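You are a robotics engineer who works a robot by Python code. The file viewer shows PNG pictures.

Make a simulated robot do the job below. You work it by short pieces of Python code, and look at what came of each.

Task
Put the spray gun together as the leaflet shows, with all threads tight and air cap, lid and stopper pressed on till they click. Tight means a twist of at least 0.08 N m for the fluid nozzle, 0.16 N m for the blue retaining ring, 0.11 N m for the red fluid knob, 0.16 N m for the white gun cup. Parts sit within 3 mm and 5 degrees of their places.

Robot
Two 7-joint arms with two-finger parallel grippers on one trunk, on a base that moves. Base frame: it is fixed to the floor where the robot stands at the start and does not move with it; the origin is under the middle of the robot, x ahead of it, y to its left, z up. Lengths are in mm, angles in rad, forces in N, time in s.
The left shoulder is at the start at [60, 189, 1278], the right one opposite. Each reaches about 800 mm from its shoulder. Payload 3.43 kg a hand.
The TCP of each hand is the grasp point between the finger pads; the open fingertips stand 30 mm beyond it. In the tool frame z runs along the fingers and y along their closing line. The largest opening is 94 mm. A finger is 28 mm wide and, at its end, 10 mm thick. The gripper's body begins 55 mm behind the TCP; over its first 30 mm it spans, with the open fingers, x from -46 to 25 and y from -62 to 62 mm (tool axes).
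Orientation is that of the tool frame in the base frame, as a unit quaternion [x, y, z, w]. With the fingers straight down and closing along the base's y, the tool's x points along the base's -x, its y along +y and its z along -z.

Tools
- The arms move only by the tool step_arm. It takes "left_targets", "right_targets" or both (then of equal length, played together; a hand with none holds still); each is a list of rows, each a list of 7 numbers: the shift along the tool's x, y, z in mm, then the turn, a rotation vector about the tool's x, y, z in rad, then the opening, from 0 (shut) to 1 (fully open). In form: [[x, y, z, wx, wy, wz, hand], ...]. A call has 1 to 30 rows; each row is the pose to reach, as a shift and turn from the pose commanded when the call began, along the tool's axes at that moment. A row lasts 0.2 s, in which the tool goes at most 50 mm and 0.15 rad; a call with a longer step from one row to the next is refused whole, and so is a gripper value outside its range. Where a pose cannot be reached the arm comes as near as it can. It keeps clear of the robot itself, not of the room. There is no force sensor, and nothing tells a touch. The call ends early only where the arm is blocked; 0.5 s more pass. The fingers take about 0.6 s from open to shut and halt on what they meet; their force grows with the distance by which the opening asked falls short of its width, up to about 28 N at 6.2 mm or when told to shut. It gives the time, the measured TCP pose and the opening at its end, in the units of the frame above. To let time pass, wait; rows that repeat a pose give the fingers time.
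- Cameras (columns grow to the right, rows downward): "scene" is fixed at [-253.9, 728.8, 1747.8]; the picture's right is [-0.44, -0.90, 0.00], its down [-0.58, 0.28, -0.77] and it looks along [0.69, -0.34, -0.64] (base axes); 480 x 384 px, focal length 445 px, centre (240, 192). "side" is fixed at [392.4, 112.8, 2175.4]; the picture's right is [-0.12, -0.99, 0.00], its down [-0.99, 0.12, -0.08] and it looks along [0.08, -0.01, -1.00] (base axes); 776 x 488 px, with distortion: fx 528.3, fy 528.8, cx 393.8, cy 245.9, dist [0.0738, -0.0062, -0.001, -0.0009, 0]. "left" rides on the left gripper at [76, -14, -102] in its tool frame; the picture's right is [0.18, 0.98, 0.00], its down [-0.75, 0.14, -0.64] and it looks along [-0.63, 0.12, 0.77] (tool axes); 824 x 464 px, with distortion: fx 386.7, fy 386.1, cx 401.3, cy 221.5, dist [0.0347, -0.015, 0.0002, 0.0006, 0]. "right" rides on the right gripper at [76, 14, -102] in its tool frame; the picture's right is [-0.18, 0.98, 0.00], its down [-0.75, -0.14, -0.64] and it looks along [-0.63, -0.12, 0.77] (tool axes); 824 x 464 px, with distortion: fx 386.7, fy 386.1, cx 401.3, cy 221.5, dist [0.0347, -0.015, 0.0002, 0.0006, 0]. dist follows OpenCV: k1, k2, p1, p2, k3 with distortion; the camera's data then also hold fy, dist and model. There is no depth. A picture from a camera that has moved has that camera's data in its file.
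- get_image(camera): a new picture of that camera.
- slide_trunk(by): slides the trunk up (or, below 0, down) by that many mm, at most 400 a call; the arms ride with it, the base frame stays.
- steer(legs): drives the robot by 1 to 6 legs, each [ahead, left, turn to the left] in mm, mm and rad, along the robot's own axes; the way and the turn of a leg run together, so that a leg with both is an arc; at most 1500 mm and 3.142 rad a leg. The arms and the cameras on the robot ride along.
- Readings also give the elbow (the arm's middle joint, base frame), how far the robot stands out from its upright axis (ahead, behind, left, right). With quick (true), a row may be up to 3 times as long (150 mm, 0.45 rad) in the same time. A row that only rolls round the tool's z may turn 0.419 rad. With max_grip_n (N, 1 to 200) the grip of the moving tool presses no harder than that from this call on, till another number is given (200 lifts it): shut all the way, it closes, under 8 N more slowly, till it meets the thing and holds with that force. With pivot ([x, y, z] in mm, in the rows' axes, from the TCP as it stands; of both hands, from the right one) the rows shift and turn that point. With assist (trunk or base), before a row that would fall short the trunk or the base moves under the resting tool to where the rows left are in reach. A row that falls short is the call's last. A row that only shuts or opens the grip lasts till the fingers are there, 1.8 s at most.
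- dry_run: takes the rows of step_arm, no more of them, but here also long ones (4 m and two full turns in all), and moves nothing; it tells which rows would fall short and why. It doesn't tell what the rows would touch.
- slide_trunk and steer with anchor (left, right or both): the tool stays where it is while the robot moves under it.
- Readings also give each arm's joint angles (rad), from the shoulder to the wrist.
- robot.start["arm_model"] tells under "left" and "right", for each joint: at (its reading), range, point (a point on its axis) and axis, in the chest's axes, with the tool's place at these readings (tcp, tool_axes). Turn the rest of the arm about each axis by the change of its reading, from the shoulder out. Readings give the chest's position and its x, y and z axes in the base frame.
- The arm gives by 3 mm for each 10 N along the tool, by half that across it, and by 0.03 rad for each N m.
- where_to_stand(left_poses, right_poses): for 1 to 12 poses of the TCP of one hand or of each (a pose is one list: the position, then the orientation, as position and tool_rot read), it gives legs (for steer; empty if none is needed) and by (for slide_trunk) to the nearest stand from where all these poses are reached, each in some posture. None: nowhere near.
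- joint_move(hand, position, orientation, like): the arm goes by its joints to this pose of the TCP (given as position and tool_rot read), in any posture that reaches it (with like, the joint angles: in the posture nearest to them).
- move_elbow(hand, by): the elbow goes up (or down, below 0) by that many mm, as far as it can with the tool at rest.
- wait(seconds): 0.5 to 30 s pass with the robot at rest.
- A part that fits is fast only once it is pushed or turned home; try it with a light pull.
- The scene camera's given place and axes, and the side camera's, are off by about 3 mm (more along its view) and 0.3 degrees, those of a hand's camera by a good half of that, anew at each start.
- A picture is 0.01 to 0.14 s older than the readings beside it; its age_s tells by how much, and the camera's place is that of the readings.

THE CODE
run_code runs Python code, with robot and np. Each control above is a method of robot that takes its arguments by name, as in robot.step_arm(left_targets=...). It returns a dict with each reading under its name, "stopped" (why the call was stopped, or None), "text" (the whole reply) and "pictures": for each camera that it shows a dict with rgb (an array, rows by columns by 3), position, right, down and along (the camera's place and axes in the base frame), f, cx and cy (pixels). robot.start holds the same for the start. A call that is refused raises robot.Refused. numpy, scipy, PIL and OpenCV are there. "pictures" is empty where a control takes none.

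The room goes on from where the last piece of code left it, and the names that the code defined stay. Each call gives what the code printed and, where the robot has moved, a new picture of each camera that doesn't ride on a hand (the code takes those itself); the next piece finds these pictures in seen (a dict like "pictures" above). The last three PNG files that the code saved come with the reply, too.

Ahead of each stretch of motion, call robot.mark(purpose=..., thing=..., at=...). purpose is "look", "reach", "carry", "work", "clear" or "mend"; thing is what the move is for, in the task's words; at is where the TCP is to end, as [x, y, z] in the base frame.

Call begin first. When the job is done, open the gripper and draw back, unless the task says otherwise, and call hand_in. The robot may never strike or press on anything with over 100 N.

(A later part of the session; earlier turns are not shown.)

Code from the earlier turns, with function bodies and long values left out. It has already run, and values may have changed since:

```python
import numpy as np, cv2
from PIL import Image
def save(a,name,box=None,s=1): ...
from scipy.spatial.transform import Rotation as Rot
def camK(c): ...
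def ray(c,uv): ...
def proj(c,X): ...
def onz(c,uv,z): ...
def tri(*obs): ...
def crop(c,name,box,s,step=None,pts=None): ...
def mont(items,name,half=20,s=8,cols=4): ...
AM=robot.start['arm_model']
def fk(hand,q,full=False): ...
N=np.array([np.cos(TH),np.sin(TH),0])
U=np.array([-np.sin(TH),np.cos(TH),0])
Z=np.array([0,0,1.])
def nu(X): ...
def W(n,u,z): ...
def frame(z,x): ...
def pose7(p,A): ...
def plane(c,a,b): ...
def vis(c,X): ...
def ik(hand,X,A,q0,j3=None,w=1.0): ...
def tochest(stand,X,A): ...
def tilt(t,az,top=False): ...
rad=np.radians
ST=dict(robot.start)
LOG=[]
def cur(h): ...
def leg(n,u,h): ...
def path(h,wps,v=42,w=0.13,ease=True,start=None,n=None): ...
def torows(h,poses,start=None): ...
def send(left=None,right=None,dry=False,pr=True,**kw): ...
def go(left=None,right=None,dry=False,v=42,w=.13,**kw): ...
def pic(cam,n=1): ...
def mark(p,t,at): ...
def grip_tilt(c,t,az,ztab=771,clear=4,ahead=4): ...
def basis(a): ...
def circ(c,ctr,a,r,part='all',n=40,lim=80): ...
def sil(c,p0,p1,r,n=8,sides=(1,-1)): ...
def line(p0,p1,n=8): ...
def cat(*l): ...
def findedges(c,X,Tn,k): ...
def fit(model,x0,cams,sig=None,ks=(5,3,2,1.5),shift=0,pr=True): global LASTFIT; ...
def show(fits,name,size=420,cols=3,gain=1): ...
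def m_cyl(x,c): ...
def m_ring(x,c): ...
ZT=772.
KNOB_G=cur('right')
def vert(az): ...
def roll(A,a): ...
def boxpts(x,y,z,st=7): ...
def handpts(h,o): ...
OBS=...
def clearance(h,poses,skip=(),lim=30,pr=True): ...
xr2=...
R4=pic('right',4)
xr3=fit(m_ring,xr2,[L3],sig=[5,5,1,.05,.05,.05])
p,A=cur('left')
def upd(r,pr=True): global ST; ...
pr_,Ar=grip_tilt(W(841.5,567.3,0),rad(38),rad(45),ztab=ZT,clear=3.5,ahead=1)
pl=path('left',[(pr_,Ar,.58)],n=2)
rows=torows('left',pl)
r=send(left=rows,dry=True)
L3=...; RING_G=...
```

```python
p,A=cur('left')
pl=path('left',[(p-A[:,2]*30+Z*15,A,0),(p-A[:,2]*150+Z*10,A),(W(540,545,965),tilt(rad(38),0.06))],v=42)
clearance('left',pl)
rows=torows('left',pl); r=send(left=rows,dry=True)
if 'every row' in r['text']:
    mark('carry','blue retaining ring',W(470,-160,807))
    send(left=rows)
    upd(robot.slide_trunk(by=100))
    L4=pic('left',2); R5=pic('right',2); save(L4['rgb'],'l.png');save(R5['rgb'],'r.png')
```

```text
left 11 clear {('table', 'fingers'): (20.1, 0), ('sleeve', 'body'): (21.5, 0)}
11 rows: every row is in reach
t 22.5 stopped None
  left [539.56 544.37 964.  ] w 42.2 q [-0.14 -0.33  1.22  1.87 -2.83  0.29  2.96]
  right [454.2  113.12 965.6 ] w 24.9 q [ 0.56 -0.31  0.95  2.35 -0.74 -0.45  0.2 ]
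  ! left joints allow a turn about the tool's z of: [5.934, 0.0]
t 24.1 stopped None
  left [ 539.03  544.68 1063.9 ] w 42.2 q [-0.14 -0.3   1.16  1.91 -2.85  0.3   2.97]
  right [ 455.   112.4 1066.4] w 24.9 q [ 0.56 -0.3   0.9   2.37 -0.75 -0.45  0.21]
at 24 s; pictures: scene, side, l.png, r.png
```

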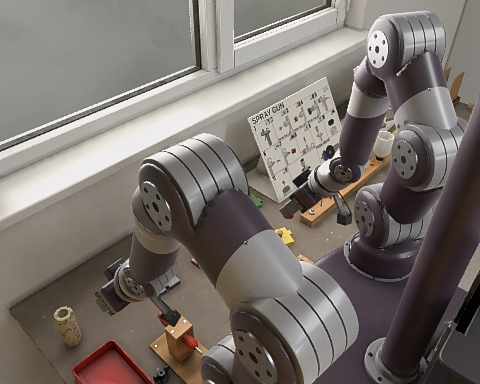

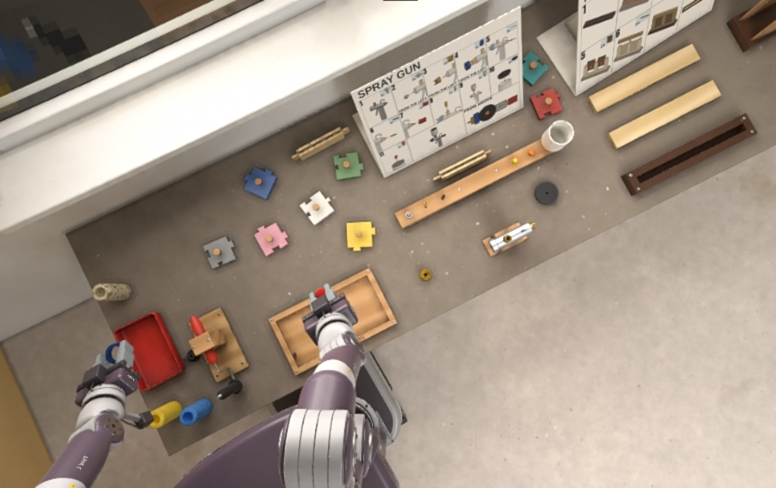

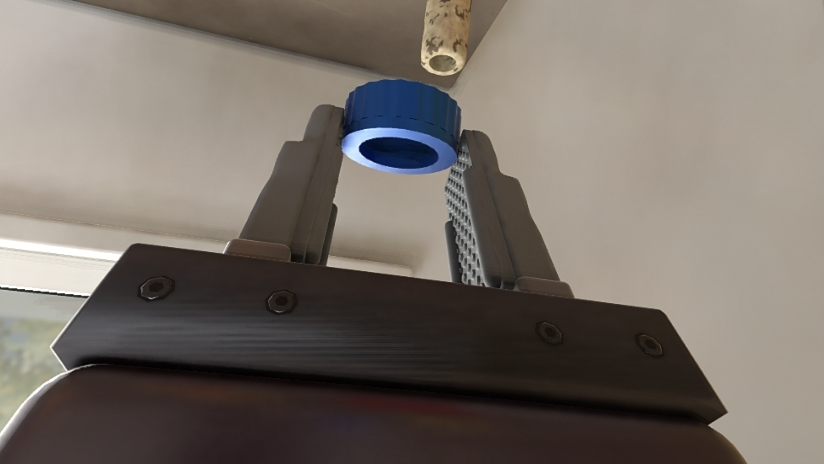

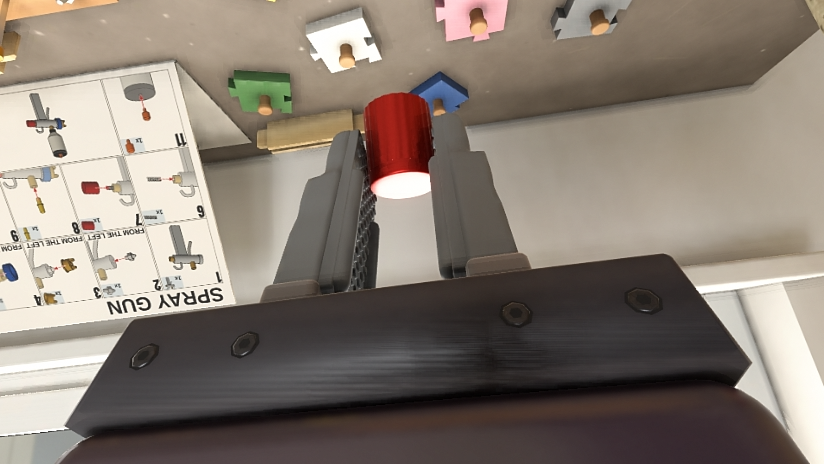

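```python
l=leg(110,-325,0.0);print(l)
mark('carry','blue retaining ring and red fluid knob',W(470,-80,807))
r=upd(robot.steer(legs=[l])); print(r['robot x, y, heading'],nu(r['chest position']))
L5=pic('left',4); R6=pic('right',4); save(L5['rgb'],'l.png',s=1.5);save(R6['rgb'],'r.png',s=1.5)
```

```text
[-51.64394151234573, -686.1980772717562, -0.06044349109714542]
t 28.1 stopped None
  left [ 520.7  -171.23 1065.3 ] w 42.2 q [-0.14 -0.3   1.16  1.91 -2.85  0.3   2.97]
  right [ 411.16 -596.67 1066.9 ] w 24.9 q [ 0.56 -0.3   0.9   2.37 -0.75 -0.45  0.21]
[220.3, -270.7, 0.351] [ 111.93 -328.56 1237.6 ]
at 28 s; pictures: scene, side, l.png, r.png
```

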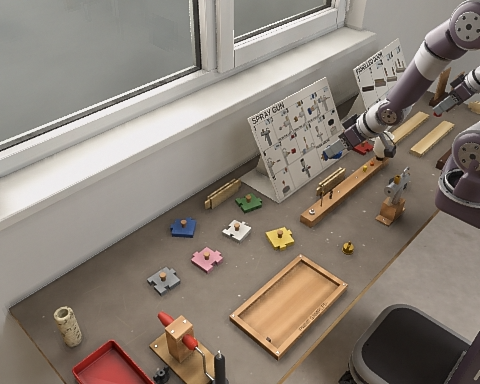

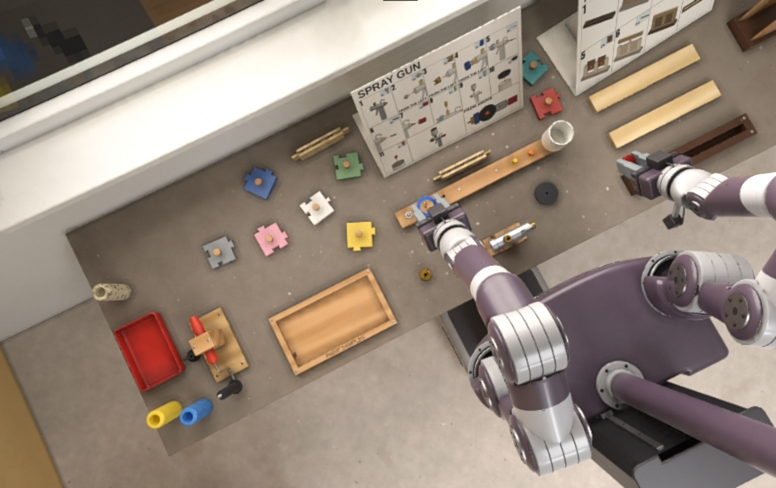

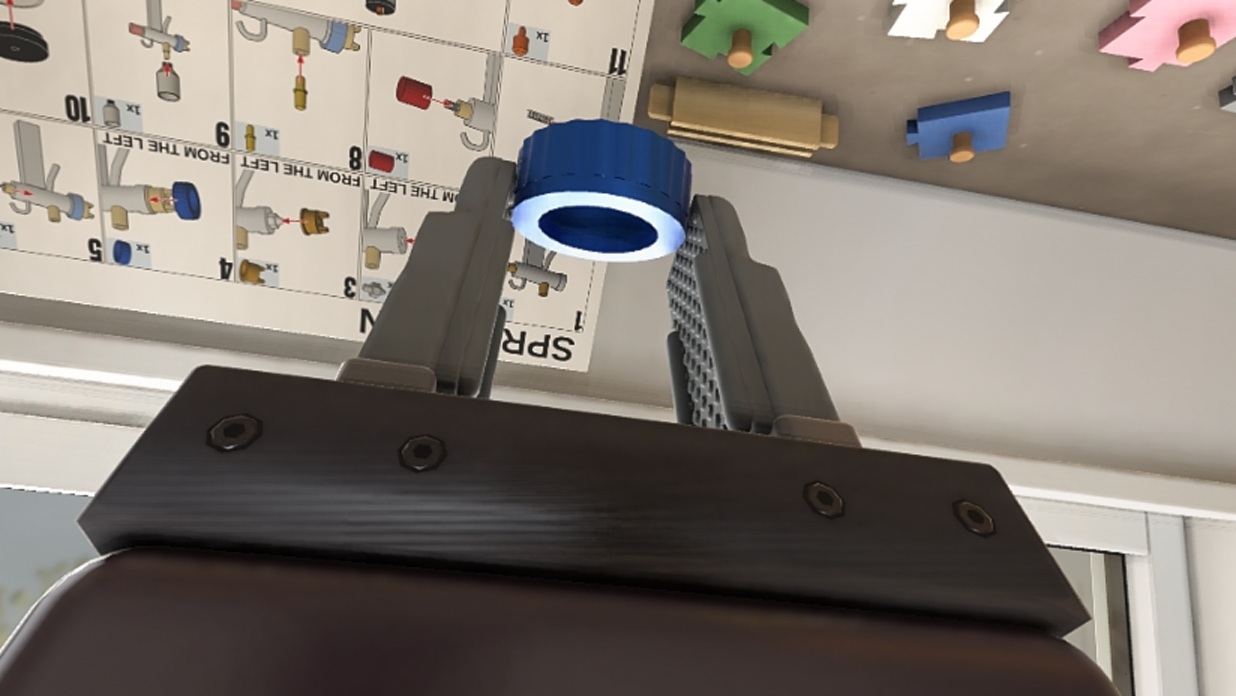

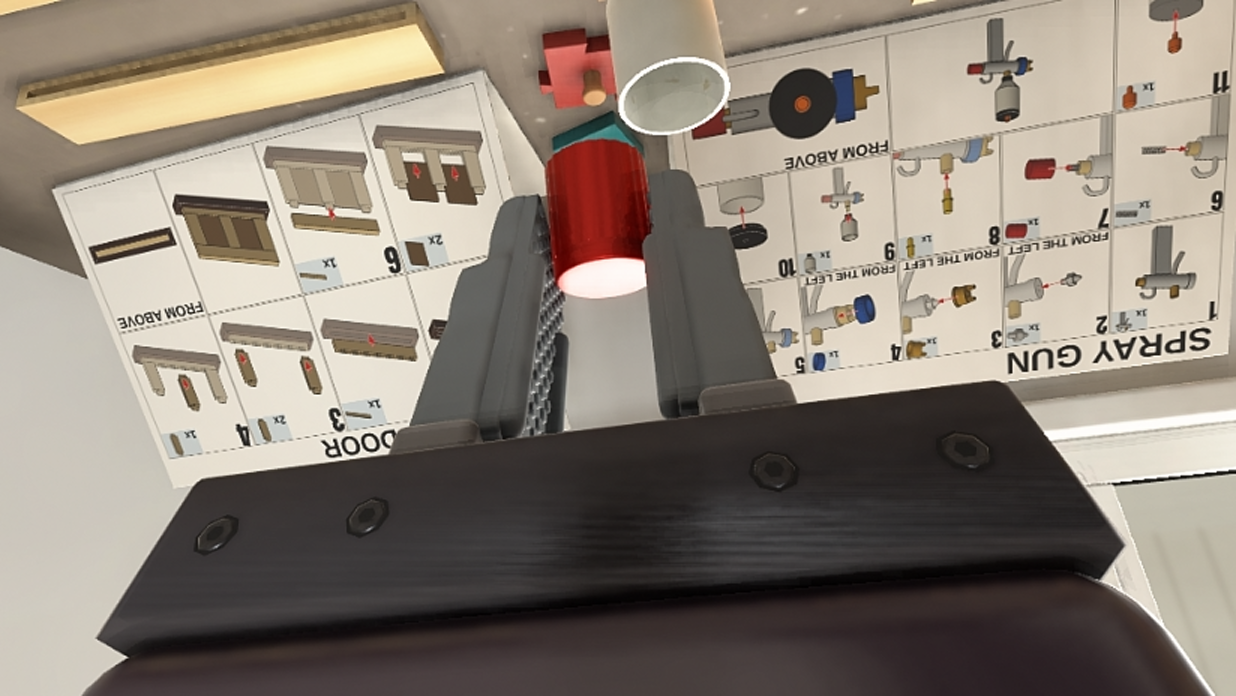

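```python
Image.fromarray(cv2.resize(L5['rgb'][0:250,0:400][::-1,::-1],None,fx=3.4,fy=3.4,interpolation=cv2.INTER_CUBIC)).save('a.png')
Image.fromarray(cv2.resize(R6['rgb'][0:260,450:824][::-1,::-1],None,fx=3.6,fy=3.6,interpolation=cv2.INTER_CUBIC)).save('b.png')
def yawed(G,daz,part_from,part_to):
    Rz=Rot.from_euler('z',daz).as_matrix(); d=G[0]-part_from
    return part_to+Rz@d,Rz@G[1]
pRing,ARing=yawed(RING_G,rad(35-45),W(841,567,ZT),W(478,-78,ZT))
pKnob,AKnob=yawed(KNOB_G,rad(-10-20),W(836.2,449.3,ZT),W(440,-620,ZT))
print(nu(pRing),nu(pKnob))
pL=path('left',[(pRing+Z*110,ARing,0),(pRing+Z*8,ARing)],v=40)
pR=path('right',[(pKnob+Z*110,AKnob,0),(pKnob+Z*8,AKnob)],v=40,n=len(pL))
clearance('left',pL+[(pRing,ARing,.65)]);clearance('right',pR+[(pKnob,AKnob,.5)])
send(torows('left',pL+[(pRing,ARing,0)]),torows('right',pR+[(pKnob,AKnob,0)]),dry=True)
```

```text
[469.23 -82.75 806.6 ] [ 430.42 -618.19  810.2 ]
left 10 clear {('table', 'fingers'): (2.1, 9)}
right 10 clear {('table', 'fingers'): (5.3, 9)}
10 rows: left hand would fall short: row 5, 6, 7, 8, 9, 10 (row 5: joint 3, 7 at its end (1 is at the shoulder); short by 10.0 mm and 0.035 rad; another posture of the arm reaches the last pose; with assist the robot looks for a place from which the rows are in reach)
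at 28 s; pictures: scene, side, a.png, b.png
```

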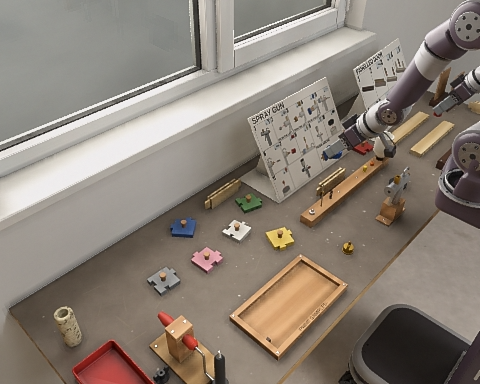

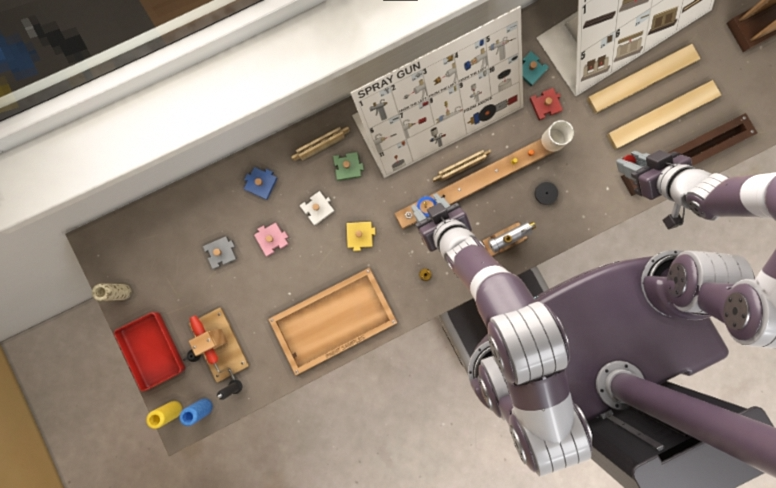

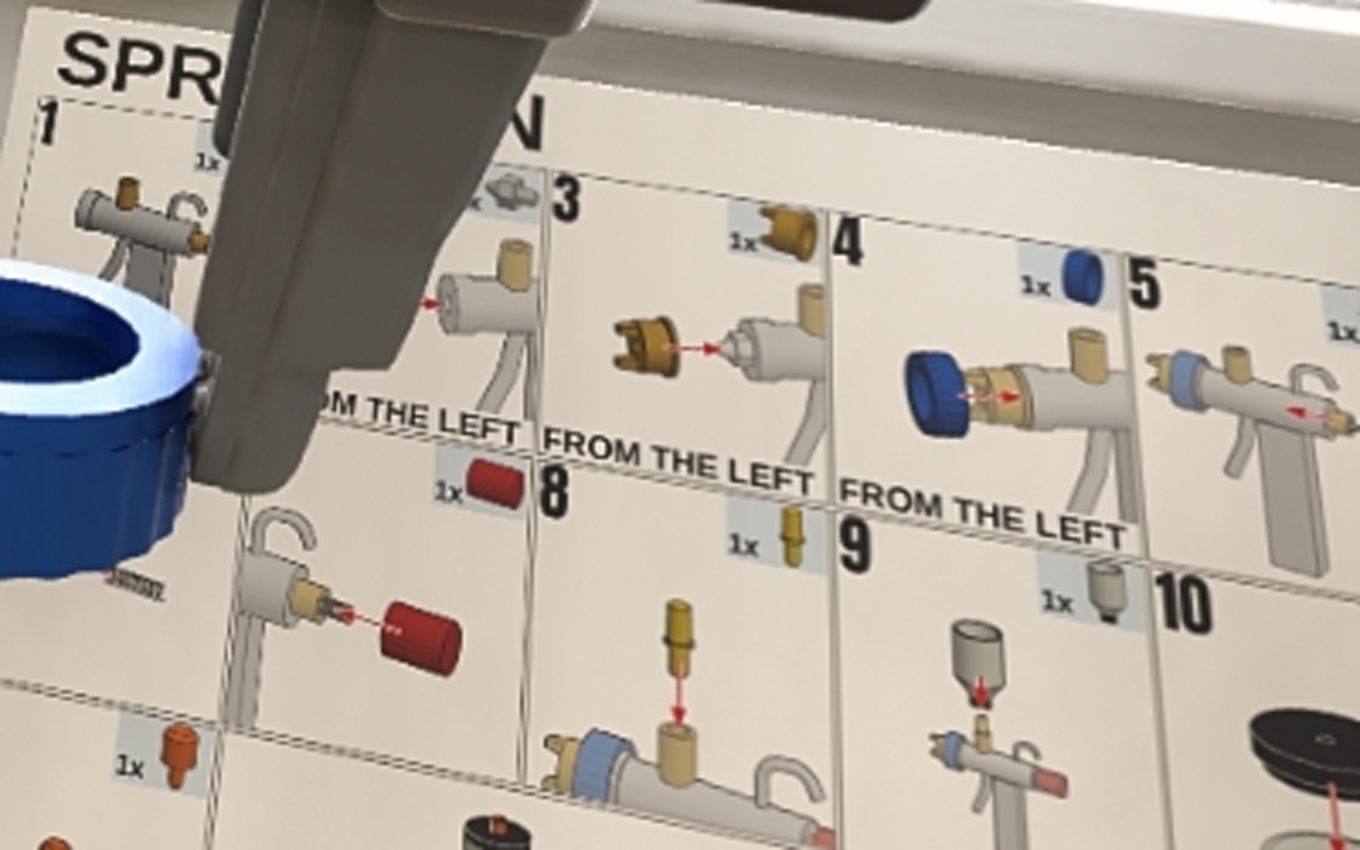

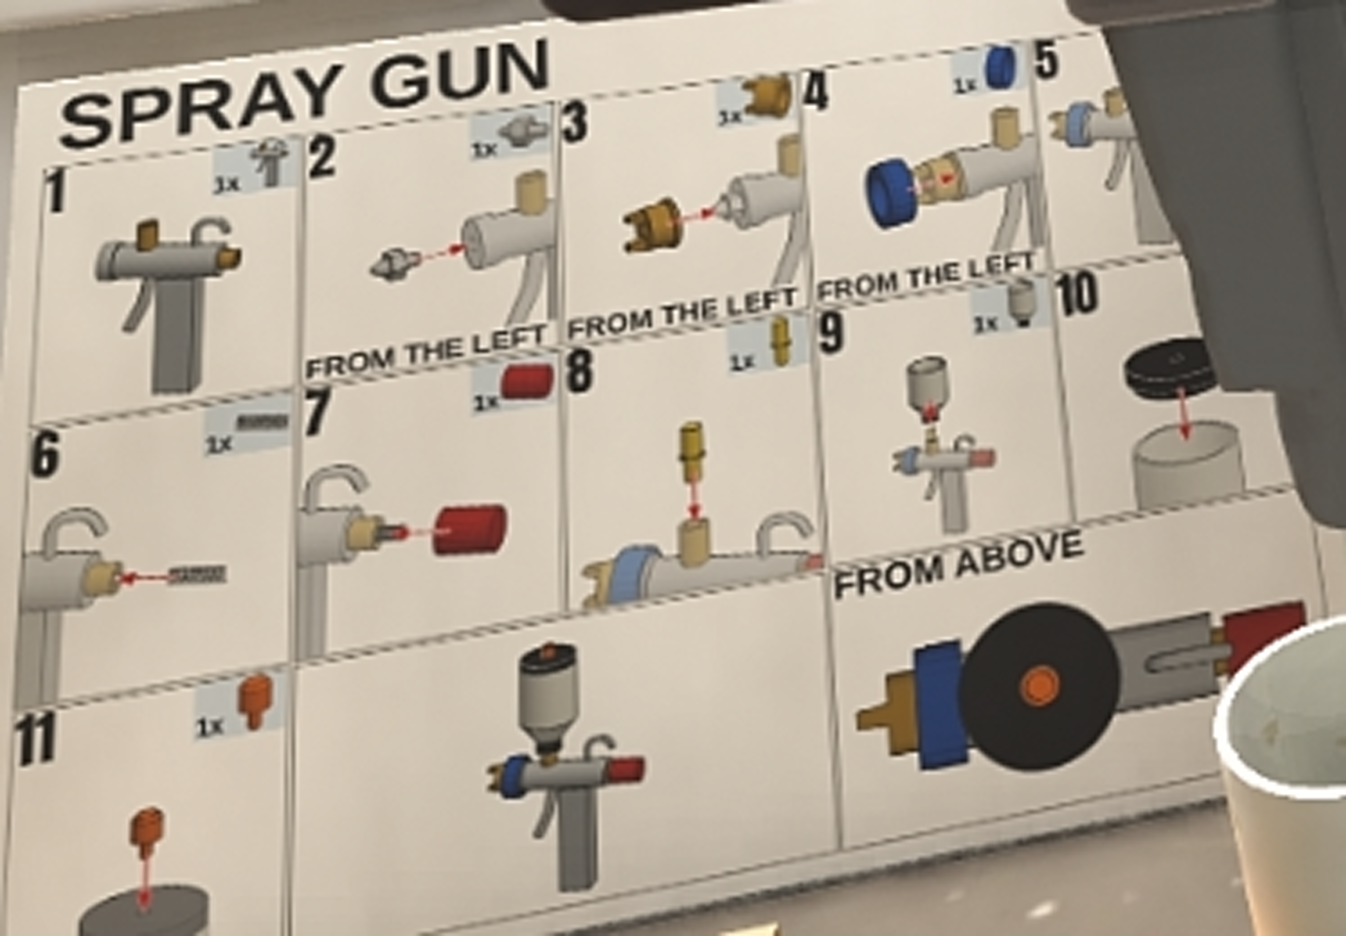

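```python
def chest():
    return np.array(ST['chest position'],float),np.array(ST['chest axes'],float).T
def fkw(h,q):
    c,Rc=chest();X,A=fk(h,q);return c+Rc@X,Rc@A
def ikw(h,X,A,q0,w=1):
    c,Rc=chest();return ik(h,Rc.T@(X-c),Rc.T@A,np.array(q0,float),w=w)
pRing,ARing=yawed(RING_G,rad(5-45),W(841,567,ZT),W(480,-85,ZT))
q0=np.array(ST['left_joint angles'])
q1,e=ikw('left',pRing+Z*150,ARing,[0,0.2,1.0,2.1,0,-.8,0]);print(q1,e)
ps=[(*fkw('left',q0+(q1-q0)*f),.45) for f in np.linspace(0,1,15)]
for p,A,o in ps[::2]: print(nu(p),nu(A[:,2]),nu(A[:,0]))
clearance('left',ps,lim=70)
```

```text
[ 0.24  0.29  1.07  2.02 -0.11 -0.9  -0.06] 8.949116457630804e-06
[ 521.22 -170.16 1065.81] [ 0.62 -0.   -0.79] [-0.79 -0.   -0.62]
[ 470.67 -147.62 1020.18] [ 0.38  0.05 -0.92] [-0.92 -0.   -0.38]
[ 424.77 -154.42  990.87] [ 0.17 -0.04 -0.98] [-0.98 -0.01 -0.17]
[ 401.67 -177.03  976.52] [ 0.09 -0.21 -0.97] [-1.   -0.02 -0.09]
[ 407.48 -195.11  971.03] [ 0.15 -0.35 -0.92] [-0.99 -0.06 -0.14]
[ 433.89 -189.83  967.49] [ 0.33 -0.38 -0.87] [-0.94 -0.12 -0.31]
[ 461.89 -151.73  962.13] [ 0.52 -0.23 -0.82] [-0.86 -0.15 -0.5 ]
[470.03 -84.73 956.59] [ 0.62  0.06 -0.78] [-0.78 -0.06 -0.62]
left 15 clear {('gun', 'fingers'): (53.4, 9)}
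at 28 s; pictures: none, as the robot has not moved
```

```python
mark('carry','blue retaining ring',pRing)
q1,e=ikw('left',pRing+Z*175,ARing,q1)
p7=pose7(pRing+Z*175,ARing)
upd(robot.joint_move(hand='left',position=p7[:3],orientation=p7[3:],like=[float(a) for a in q1]))
L6=pic('left'); save(L6['rgb'],'l.png')
pR=path('right',[(pKnob+Z*110,AKnob,0),(pKnob+Z*8,AKnob)],v=40)
pL=path('left',[(pRing+Z*8,ARing,0)],v=40,n=len(pR))
clearance('left',pL+[(pRing,ARing,.65)]);clearance('right',pR+[(pKnob,AKnob,.5)])
r=send(torows('left',pL+[(pRing,ARing,0)]),torows('right',pR+[(pKnob,AKnob,0)]),dry=True)
if 'every row' in r['text'] and ST['left_grip_width']>40:
    mark('carry','red fluid knob and blue retaining ring',pKnob)
    send(torows('left',pL),torows('right',pR))
    L7=pic('left',2); R7=pic('right',2); save(L7['rgb'],'l2.png');save(R7['rgb'],'r.png')
```

```text
Traceback (most recent call last):
  File "code24", line 5, in <module>
    upd(robot.joint_move(hand='left',position=p7[:3],orientation=p7[3:],like=[float(a) for a in q1]))
        ~~~~~~~~~~~~~~~~^^^^^^^^^^^^^^^^^^^^^^^^^^^^^^^^^^^^^^^^^^^^^^^^^^^^^^^^^^^^^^^^^^^^^^^^^^^^
Refused: it found no way there; nothing moved
at 28 s; pictures: scene, side
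```

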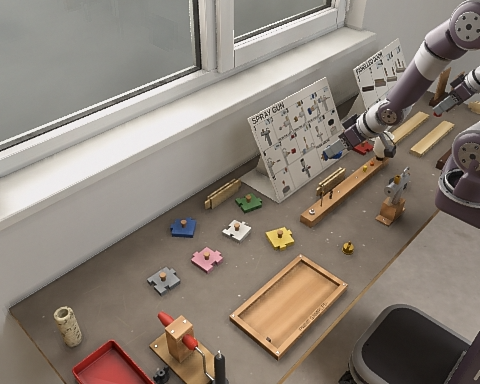

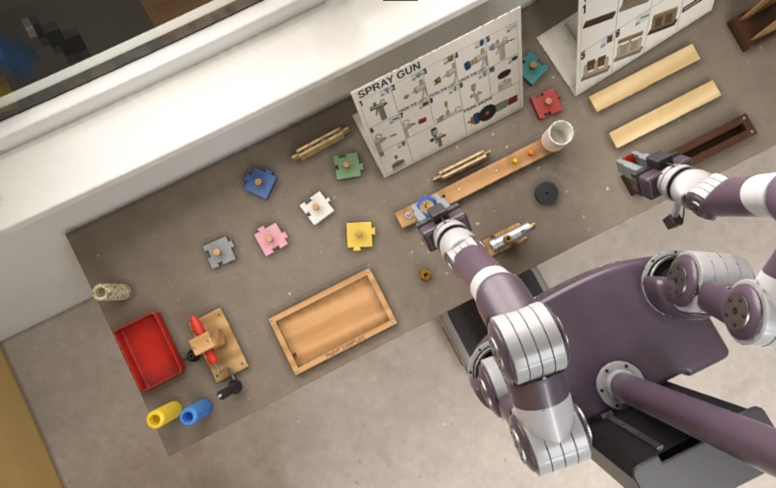

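```python
done=False
for dn,dzz in [(0,130),(35,150),(60,170),(80,200)]:
    X=pRing+Z*dzz+N*dn
    q1,e=ikw('left',X,ARing,[0.2,0.3,.8,2.0,0,-.7,0]);print(dn,dzz,q1,e)
    ps=[(*fkw('left',q0+(q1-q0)*f),.45) for f in np.linspace(0,1,15)]
    res=clearance('left',ps,lim=70)
    if res and min(v[0] for v in res.values())<42: continue
    p7=pose7(X,ARing)
    try:
        upd(robot.joint_move(hand='left',position=p7[:3],orientation=p7[3:],like=[float(a) for a in q1])); done=True;break
    except robot.Refused as ex: print('refused',ex)
L6=pic('left'); save(L6['rgb'],'l.png')
```

```text
0 130 [ 0.24  0.43  1.03  2.   -0.11 -0.98 -0.07] 9.958975522458398e-06
left 15 clear {('gun', 'fingers'): (42.3, 9), ('inlet', 'fingers'): (64.2, 8)}
refused it found no way there; nothing moved
35 150 [ 0.2   0.4   0.92  1.99 -0.09 -0.84 -0.04] 5.218958877206276e-06
left 15 clear {('gun', 'fingers'): (61.4, 8)}
refused it found no way there; nothing moved
60 170 [ 0.18  0.37  0.85  1.99 -0.08 -0.73 -0.02] 2.28062043781924e-06
left 15 clear {}
refused it found no way there; nothing moved
80 200 [ 0.16  0.3   0.77  2.   -0.08 -0.6  -0.  ] 3.4464032286826078e-06
left 15 clear {}
refused it found no way there; nothing moved
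at 28 s; pictures: scene, side, l.png
```

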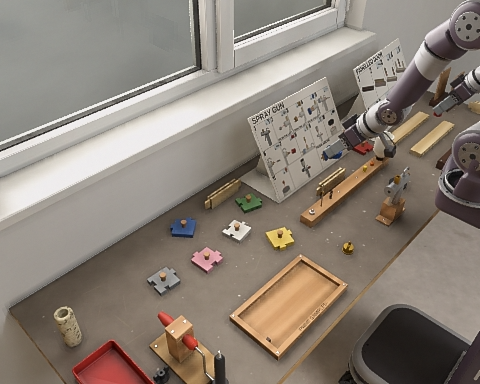

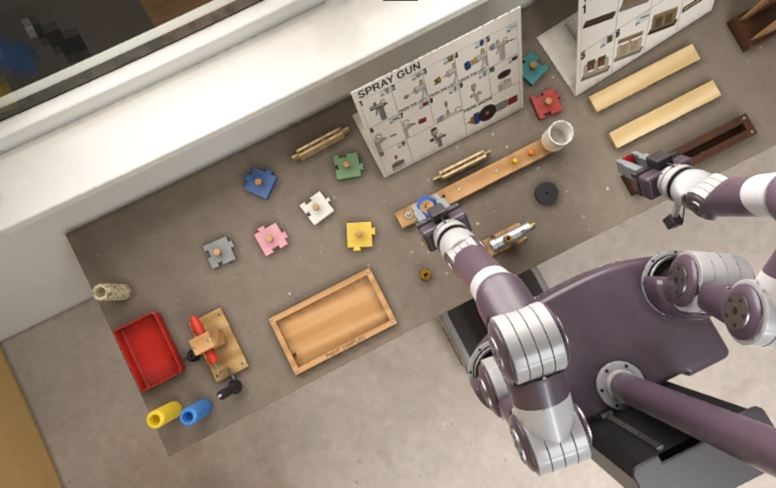

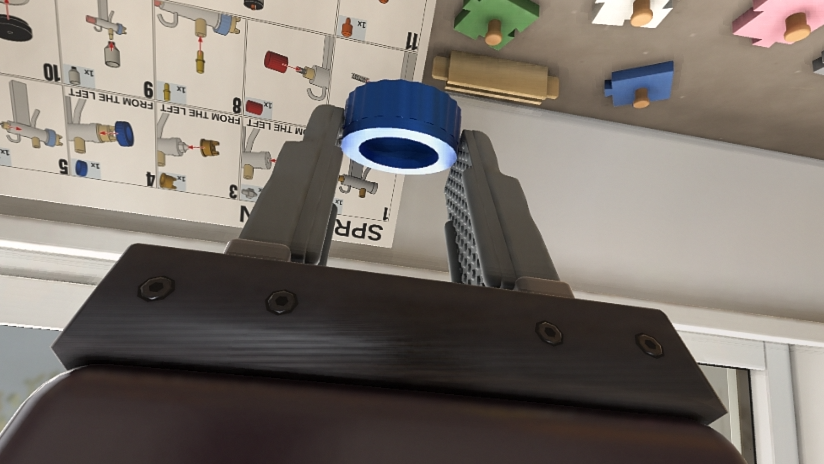

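```python
def track(h,poses,q=None):
    q=np.array(ST[h+'_joint angles']) if q is None else q;out=[]
    for p,A,o in poses:
        q,e=ikw(h,p,A,q);out.append(np.r_[q,e])
    return np.array(out)
def lean(f,l,az=0):
    z=N*np.tan(f)+U*np.tan(l)-Z; return frame(z,-(N*np.cos(az)+U*np.sin(az)))
c,Rc=chest();_,_,pp=fk('left',q0,True);print('forearm',nu(Rc@(pp[5]-pp[4]))/np.linalg.norm(pp[5]-pp[4]))
for name,w in {'a':[(W(500,-125,1045),lean(rad(22),rad(12)),0),(W(470,-110,1020),lean(rad(0),rad(10))),(W(455,-105,990),lean(rad(-3),rad(-1),.2)),(W(465,-90,900),lean(rad(20),rad(2),.15))],
               'b':[(W(520,-125,1045),lean(rad(22),rad(12)),0),(W(490,-110,1020),lean(rad(2),rad(10))),(W(470,-110,990),lean(rad(0),rad(0),.1)),(W(470,-90,900),lean(rad(20),rad(1),.1))]}.items():
    pl=path('left',w+[(pRing+Z*35,ARing),(pRing+Z*8,ARing)],v=42,w=.13)
    print(track('left',pl)); clearance('left',pl,lim=60)
    send(left=torows('left',pl+[(pRing,ARing,0)]),dry=True)
```

```text
forearm [ 0.36 -0.05 -0.93]
[[-0.14 -0.23  1.08  1.95 -2.73  0.28  2.84  0.  ]
 [-0.12 -0.05  0.86  2.05 -2.5   0.27  2.58  0.  ]
 [-0.11  0.14  0.61  2.16 -2.26  0.27  2.31  0.  ]
 [-0.09  0.32  0.35  2.27 -1.99  0.24  2.02  0.  ]
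 [-0.06  0.51  0.07  2.38 -1.54  0.2   1.56  0.  ]
 [-0.04  0.62 -0.08  2.4  -0.95  0.22  0.96  0.  ]
 [ 0.01  0.68 -0.11  2.39 -0.61  0.23  0.63  0.  ]
 [ 0.07  0.72 -0.12  2.39 -0.3   0.19  0.35  0.  ]
 [ 0.12  0.77 -0.1   2.4  -0.05  0.08  0.11  0.  ]
 [ 0.14  0.82 -0.04  2.42 -0.06 -0.15  0.1   0.  ]
 [ 0.16  0.9   0.03  2.42 -0.03 -0.42  0.04  0.  ]
 [ 0.18  1.    0.1   2.39 -0.04 -0.68  0.01  0.  ]
 [ 0.2   1.11  0.17  2.34 -0.05 -0.93 -0.03  0.  ]
 [ 0.22  1.22  0.23  2.27 -0.07 -1.15 -0.07  0.  ]
 [ 0.24  1.34  0.26  2.17 -0.09 -1.29 -0.1   0.  ]
 [ 0.24  1.41  0.26  2.11 -0.09 -1.3  -0.1   0.  ]]
left 16 clear {('table', 'fingers'): (10.3, 15), ('rack', 'fingers'): (52.3, 15), ('cap', 'fingers'): (38.1, 15), ('cap', 'body'): (46.0, 15), ('tray', 'body'): (55.1, 15), ('table', 'cam'): (52.2, 15), ('cap', 'cam'): (49.9, 15)}
17 rows: every row is in reach
[[-0.13 -0.21  1.07  1.94 -2.72  0.28  2.83  0.  ]
 [-0.12  0.    0.81  2.03 -2.47  0.26  2.54  0.  ]
 [-0.1   0.23  0.51  2.15 -2.18  0.25  2.21  0.  ]
 [-0.08  0.44  0.21  2.27 -1.81  0.22  1.83  0.  ]
 [-0.05  0.59 -0.02  2.34 -1.22  0.21  1.23  0.  ]
 [-0.01  0.67 -0.09  2.34 -0.75  0.23  0.75  0.  ]
 [ 0.05  0.73 -0.11  2.36 -0.41  0.17  0.41  0.  ]
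 [ 0.1   0.84 -0.19  2.45  0.32 -0.02 -0.33  0.  ]
 [ 0.14  0.93 -0.13  2.47 -0.05 -0.31  0.01  0.  ]
 [ 0.18  1.05 -0.06  2.46 -0.06 -0.61 -0.02  0.  ]
 [ 0.2   1.17  0.01  2.42 -0.07 -0.89 -0.05  0.  ]
 [ 0.22  1.29  0.07  2.36 -0.08 -1.14 -0.08  0.  ]
 [ 0.24  1.43  0.11  2.26 -0.09 -1.3  -0.1   0.  ]
 [ 0.24  1.49  0.11  2.2  -0.09 -1.32 -0.11  0.  ]]
left 14 clear {('table', 'fingers'): (10.3, 13), ('rack', 'fingers'): (52.3, 13), ('cap', 'fingers'): (38.1, 13), ('cap', 'body'): (46.0, 13), ('tray', 'body'): (55.1, 13), ('table', 'cam'): (52.2, 13), ('cap', 'cam'): (49.9, 13)}
15 rows: every row is in reach
at 28 s; pictures: scene, side
```

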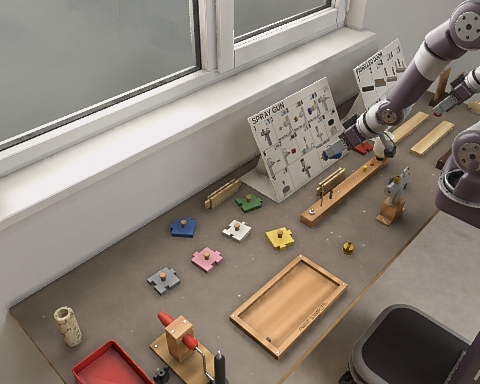

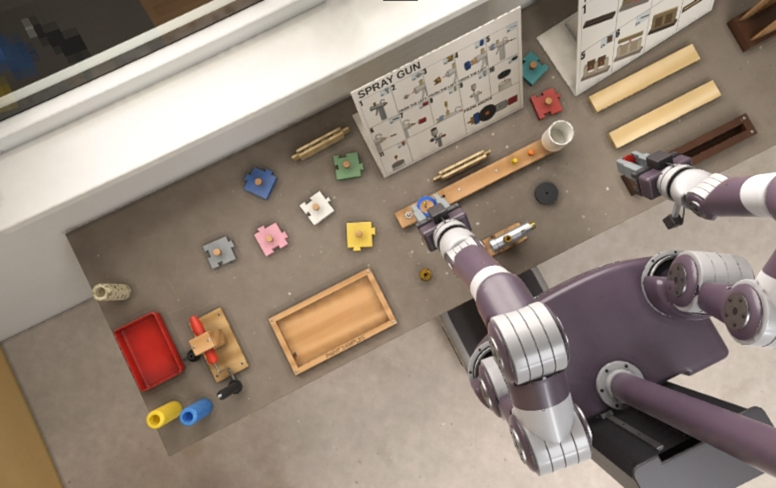

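```python
w=[(W(500,-125,1045),lean(rad(22),rad(12)),0),(W(470,-110,1020),lean(rad(0),rad(10))),(W(455,-105,990),lean(rad(-3),rad(-1),.2)),(W(465,-90,900),lean(rad(20),rad(2),.15))]
pL=path('left',w+[(pRing+Z*35,ARing),(pRing+Z*9,ARing)],v=42,w=.13)
pR=path('right',[(pKnob+Z*110,AKnob,0),(pKnob+Z*9,AKnob)],v=40,n=len(pL))
r=send(torows('left',pL),torows('right',pR),dry=True)
if 'every row' in r['text']:
    mark('carry','blue retaining ring and red fluid knob',pRing)
    send(torows('left',pL),torows('right',pR))
    L7=pic('left',2); R7=pic('right',2); save(L7['rgb'],'l.png',s=1.3);save(R7['rgb'],'r.png',s=1.3)
    for h,p,A in(('left',pRing,ARing),('right',pKnob,AKnob)):
        print(h,nu(cur(h)[0]-p),Rot.from_matrix(A.T@cur(h)[1]).as_rotvec())
```

```text
16 rows: every row is in reach
t 32.5 stopped None
  left [472.26 -86.28 815.  ] w 42.1 q [ 0.24  1.28  0.46  2.   -0.1  -1.26 -0.1 ]
  right [ 429.31 -617.42  819.  ] w 24.9 q [ 0.51  0.68  1.35  1.46 -0.23 -0.91 -0.14]
  ! left joints allow a turn about the tool's z of: [2.793, -2.967]
  ! right joints allow a turn about the tool's z of: [3.142, -2.793]
left [ 2.23 -1.54  8.4 ] [-0.  0. -0.]
right [-1.1   0.77  8.8 ] [-0.  0.  0.]
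at 33 s; pictures: scene, side, l.png, r.png
```

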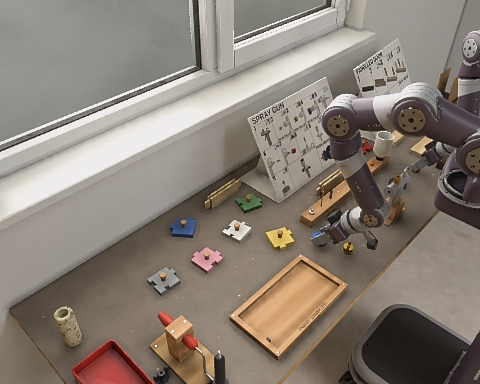

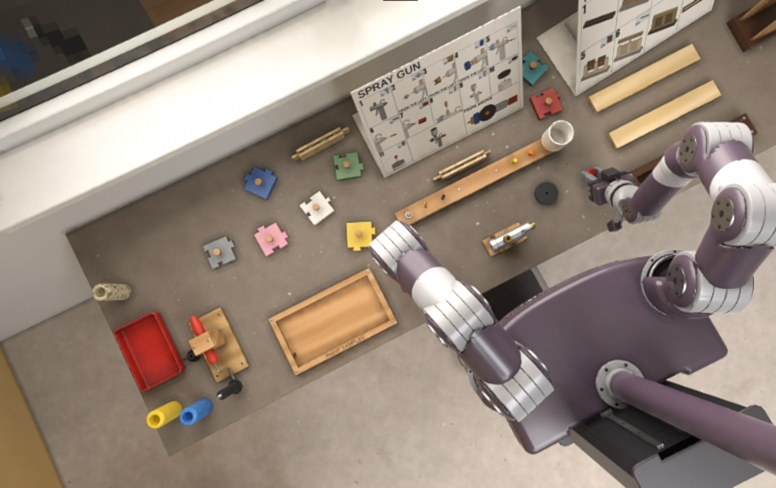

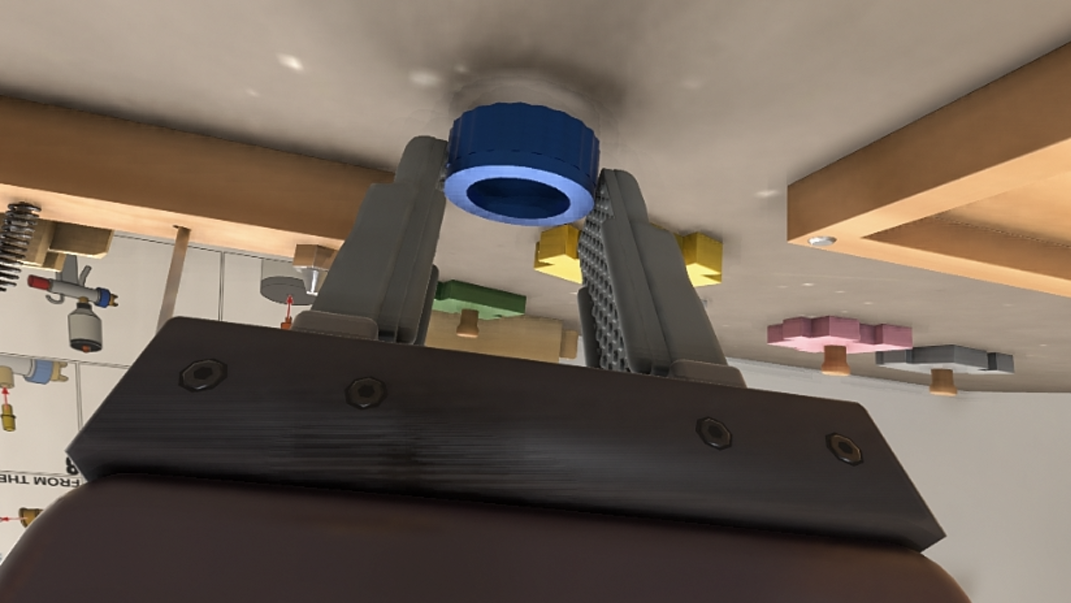

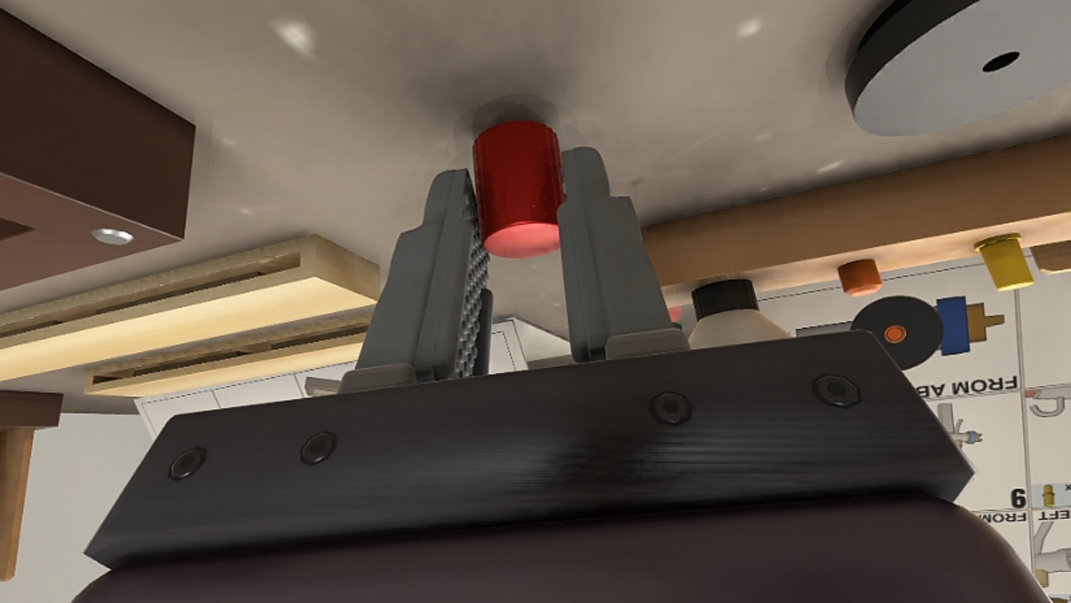

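```python
def rel(h,d): return cur(h)[1].T@np.array(d,float)
rows={}
for h,G,o in(('left',RING_G,.62),('right',KNOB_G,.45)):
    dz=G[0][2]-0.3-cur(h)[0][2]
    rows[h]=[list(rel(h,Z*dz*f))+[0,0,0,0] for f in(.7,1)]; rows[h].append(rows[h][-1][:6]+[o])
mark('carry','blue retaining ring and red fluid knob',pRing)
send(rows['left'],rows['right'])
OBS['ring']=('c',482,-87,22,790);OBS['knob']=('c',439,-619,13,803)
p,A=cur('left')
pL=path('left',[(p-A[:,2]*25+Z*25,A,.62),(W(520,-115,900),lean(rad(15),0,rad(30)),.5),(W(564,-151,895),vert(rad(60)),.36)],v=40)
p,A=cur('right')
OBSV=(W(480,-335,985),vert(rad(180)))
pR=path('right',[(p-A[:,2]*30+Z*25,A,.45),(W(420,-560,950),lean(rad(10),0,rad(25)),.7),(W(450,-450,1000),vert(rad(100)),1),(*OBSV,1)],v=44,w=.145)
clearance('left',pL,skip=('ring',));clearance('right',pR,skip=('knob',))
print(track('right',pR)[-1],track('left',pL)[-1])
send(torows('left',pL),torows('right',pR),dry=True)
L8=pic('left',2); R8=pic('right',2); save(L8['rgb'],'l.png');save(R8['rgb'],'r.png')
```

```text
t 33.4 stopped None
  left [471.9  -85.51 804.8 ] w 57.9 q [ 0.24  1.31  0.47  1.97 -0.1  -1.26 -0.1 ]
  right [ 429.8  -618.98  809.  ] w 41.9 q [ 0.5   0.72  1.34  1.42 -0.23 -0.92 -0.14]
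  ! left joints allow a turn about the tool's z of: [2.793, -2.967]
  ! right joints allow a turn about the tool's z of: [3.142, -2.793]
left 12 clear {('table', 'fingers'): (18.1, 0), ('needle', 'fingers'): (21.5, 9)}
right 26 clear {('table', 'fingers'): (25.0, 0), ('hook', 'fingers'): (28.1, 18)}
[-0.5   0.87 -0.22  2.22 -2.86 -0.24  0.23 14.62] [-0.03  0.97  0.2   1.72 -0.    0.25  1.08  0.  ]
26 rows: left hand would fall short: row 11, 12, 13, 14, 15, 16, 17, 18, 19, 20, 21, 22, 23, 24, 25, 26 (row 11: joint 5 at its end (1 is at the shoulder); short by 9.0 mm and 0.087 rad; another posture of the arm reaches the last pose; with assist the robot looks for a place from which the rows are in reach)
right hand would fall short: row 16, 17, 18, 19, 20, 21, 22, 23, 24, 25, 26 (row 16: joint 4, 5 at its end (1 is at the shoulder); short by 14.0 mm and 0.14 rad; another posture of the arm reaches the last pose; with assist the robot looks for a place from which the rows are in reach)
at 33 s; pictures: scene, side, l.png, r.png
```

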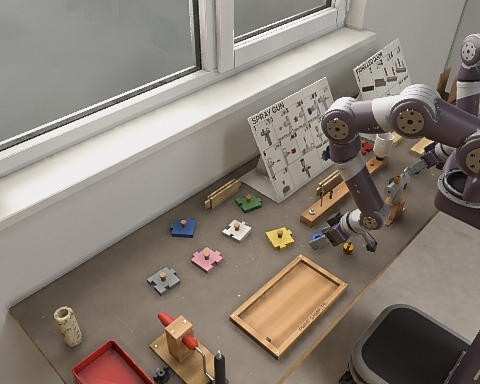

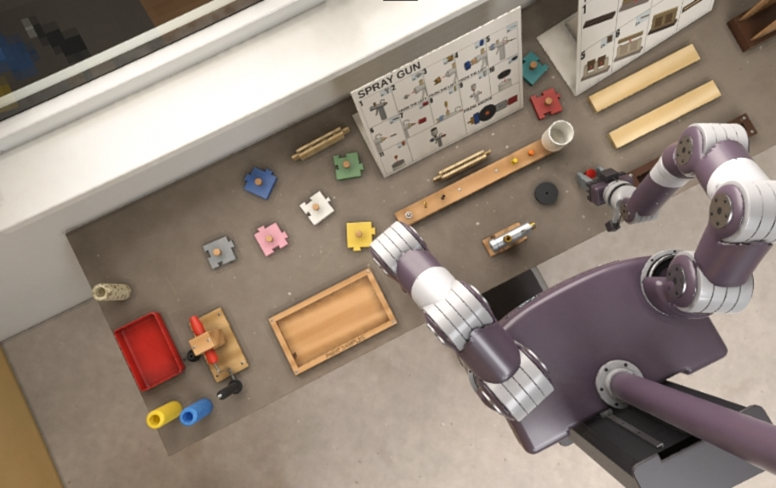

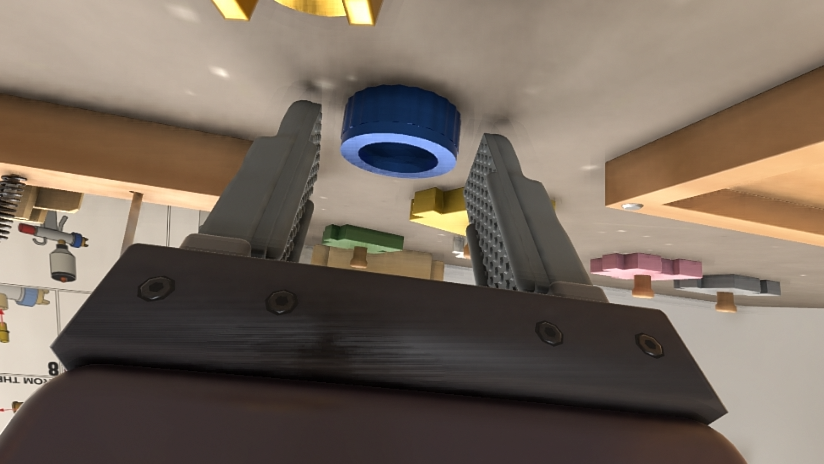

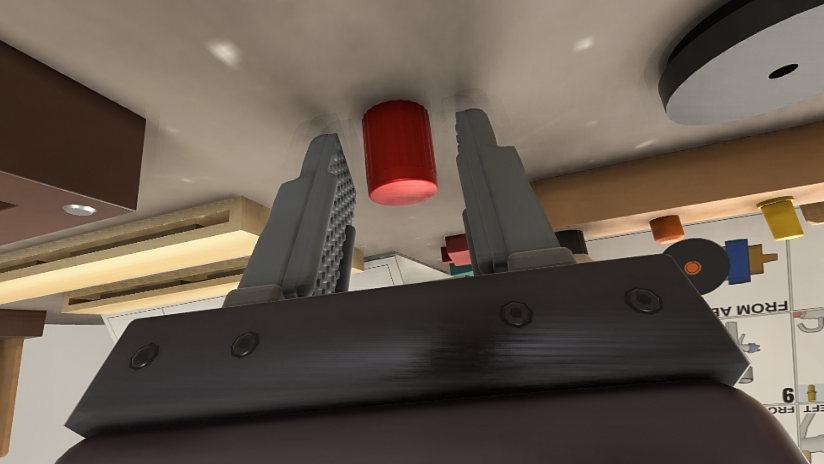

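```python
def shoulder(h):
    c,Rc=chest();return c+Rc@np.array(AM[h]['point'][1])
def planar(h,poses,i0=0,i1=3,j0=None,j1=None):
    out=[];s=shoulder(h)
    for i,(p,A,o) in enumerate(poses):
        f=np.clip((i+1-i0)/max(i1-i0,1e-6),0,1)
        if j0 is not None: f*=np.clip((j1-i)/(j1-j0),0,1)
        r=p-s;r[2]=0;r/=np.linalg.norm(r);nn=np.cross(Z,r);z=A[:,2];z2=z-nn*(z@nn);z2/=np.linalg.norm(z2)
        out.append((p,Rot.from_rotvec(f*np.cross(z,z2)).as_matrix()@A,o))
    return out
p,A=cur('left')
pL=planar('left',path('left',[(p-A[:,2]*25+Z*25,A,.62),(W(505,-110,900),lean(rad(8),0,rad(30)),.5),(W(564,-151,895),vert(rad(60)),.36)],v=40,w=.12))
p,A=cur('right')
pR=planar('right',path('right',[(p-A[:,2]*30+Z*25,A,.45),(W(410,-570,940),lean(rad(0),0,rad(25)),.7),(W(450,-460,1005),vert(rad(100)),1),(*OBSV,1)],v=44,w=.135),1,5)
clearance('left',pL,skip=('ring',));clearance('right',pR,skip=('knob',))
print(track('right',pR)[-1],track('left',pL)[-1])
r=send(torows('left',pL),torows('right',pR),dry=True)
if 'every row' in r['text']:
    mark('reach','fluid nozzle',W(564,-151,834))
    send(torows('left',pL),torows('right',pR))
    L9=pic('left',3); R9=pic('right',3); save(L9['rgb'],'l.png',s=1.5);save(R9['rgb'],'r.png',s=1.5)
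```

```text
left 13 clear {('table', 'fingers'): (17.8, 0), ('needle', 'fingers'): (21.1, 10)}
right 29 clear {('table', 'fingers'): (24.6, 0)}
[-0.54  0.4   0.68  1.66  0.    0.41 -2.6   0.  ] [-0.03  1.05  0.05  1.81 -0.    0.24  1.08  0.  ]
29 rows: right hand would fall short: row 28, 29 (row 28: joint 5 at its end (1 is at the shoulder); short by 1.0 mm and 0.384 rad; another posture of the arm reaches the last pose; with assist the robot looks for a place from which the rows are in reach)
at 33 s; pictures: scene, side
```

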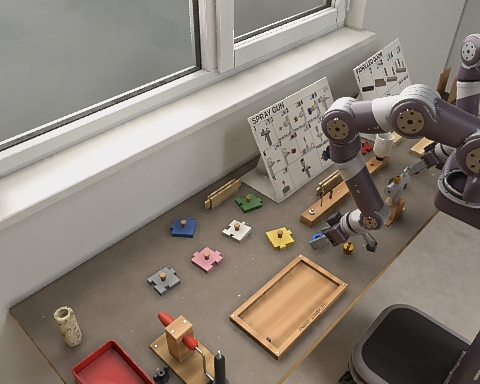

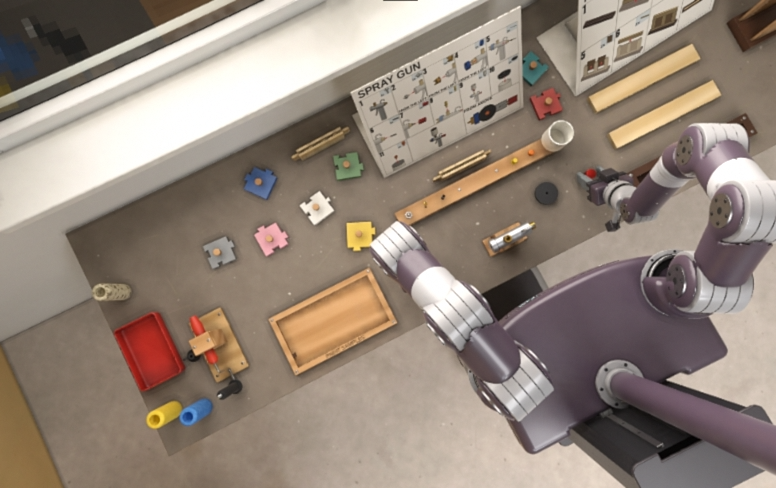

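```python
p,A=cur('right')
for mid in [[(W(430,-590,930),vert(rad(-5)),.7),(W(490,-540,990),vert(rad(10)),1),(W(500,-440,1000),vert(rad(95)),1)],[(W(450,-590,930),vert(rad(-10)),.7),(W(510,-540,1000),vert(rad(0)),1),(W(510,-440,1000),vert(rad(90)),1)]]:
    pR=planar('right',path('right',[(p-A[:,2]*30+Z*25,A,.45)]+mid+[(*OBSV,1)],v=47,w=.145),1,5)
    rr=torows('right',pR)
    st=[Rot.from_matrix(a[1].T@b[1]).magnitude() for a,b in zip(pR,pR[1:])];print(len(pR),max(st))
    clearance('right',pR,skip=('knob',))
    if len(pR)>30: 
        pR=pR[:30]; rr=rr[:30]
    r=send(torows('left',pL),rr,dry=True)
    if 'every row' in r['text']: break
```

```text
29 0.14334743955429627
right 29 clear {('table', 'fingers'): (26.3, 0)}
29 rows: right hand would fall short: row 28, 29 (row 28: joint 5 at its end (1 is at the shoulder); short by 2.0 mm and 0.384 rad; another posture of the arm reaches the last pose; with assist the robot looks for a place from which the rows are in reach)
30 0.14490022384776793
right 30 clear {('table', 'fingers'): (26.5, 0)}
30 rows: right hand would fall short: row 29, 30 (row 29: joint 5 at its end (1 is at the shoulder); short by 1.0 mm and 0.401 rad; another posture of the arm reaches the last pose; with assist the robot looks for a place from which the rows are in reach)
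at 33 s; pictures: scene, side
```

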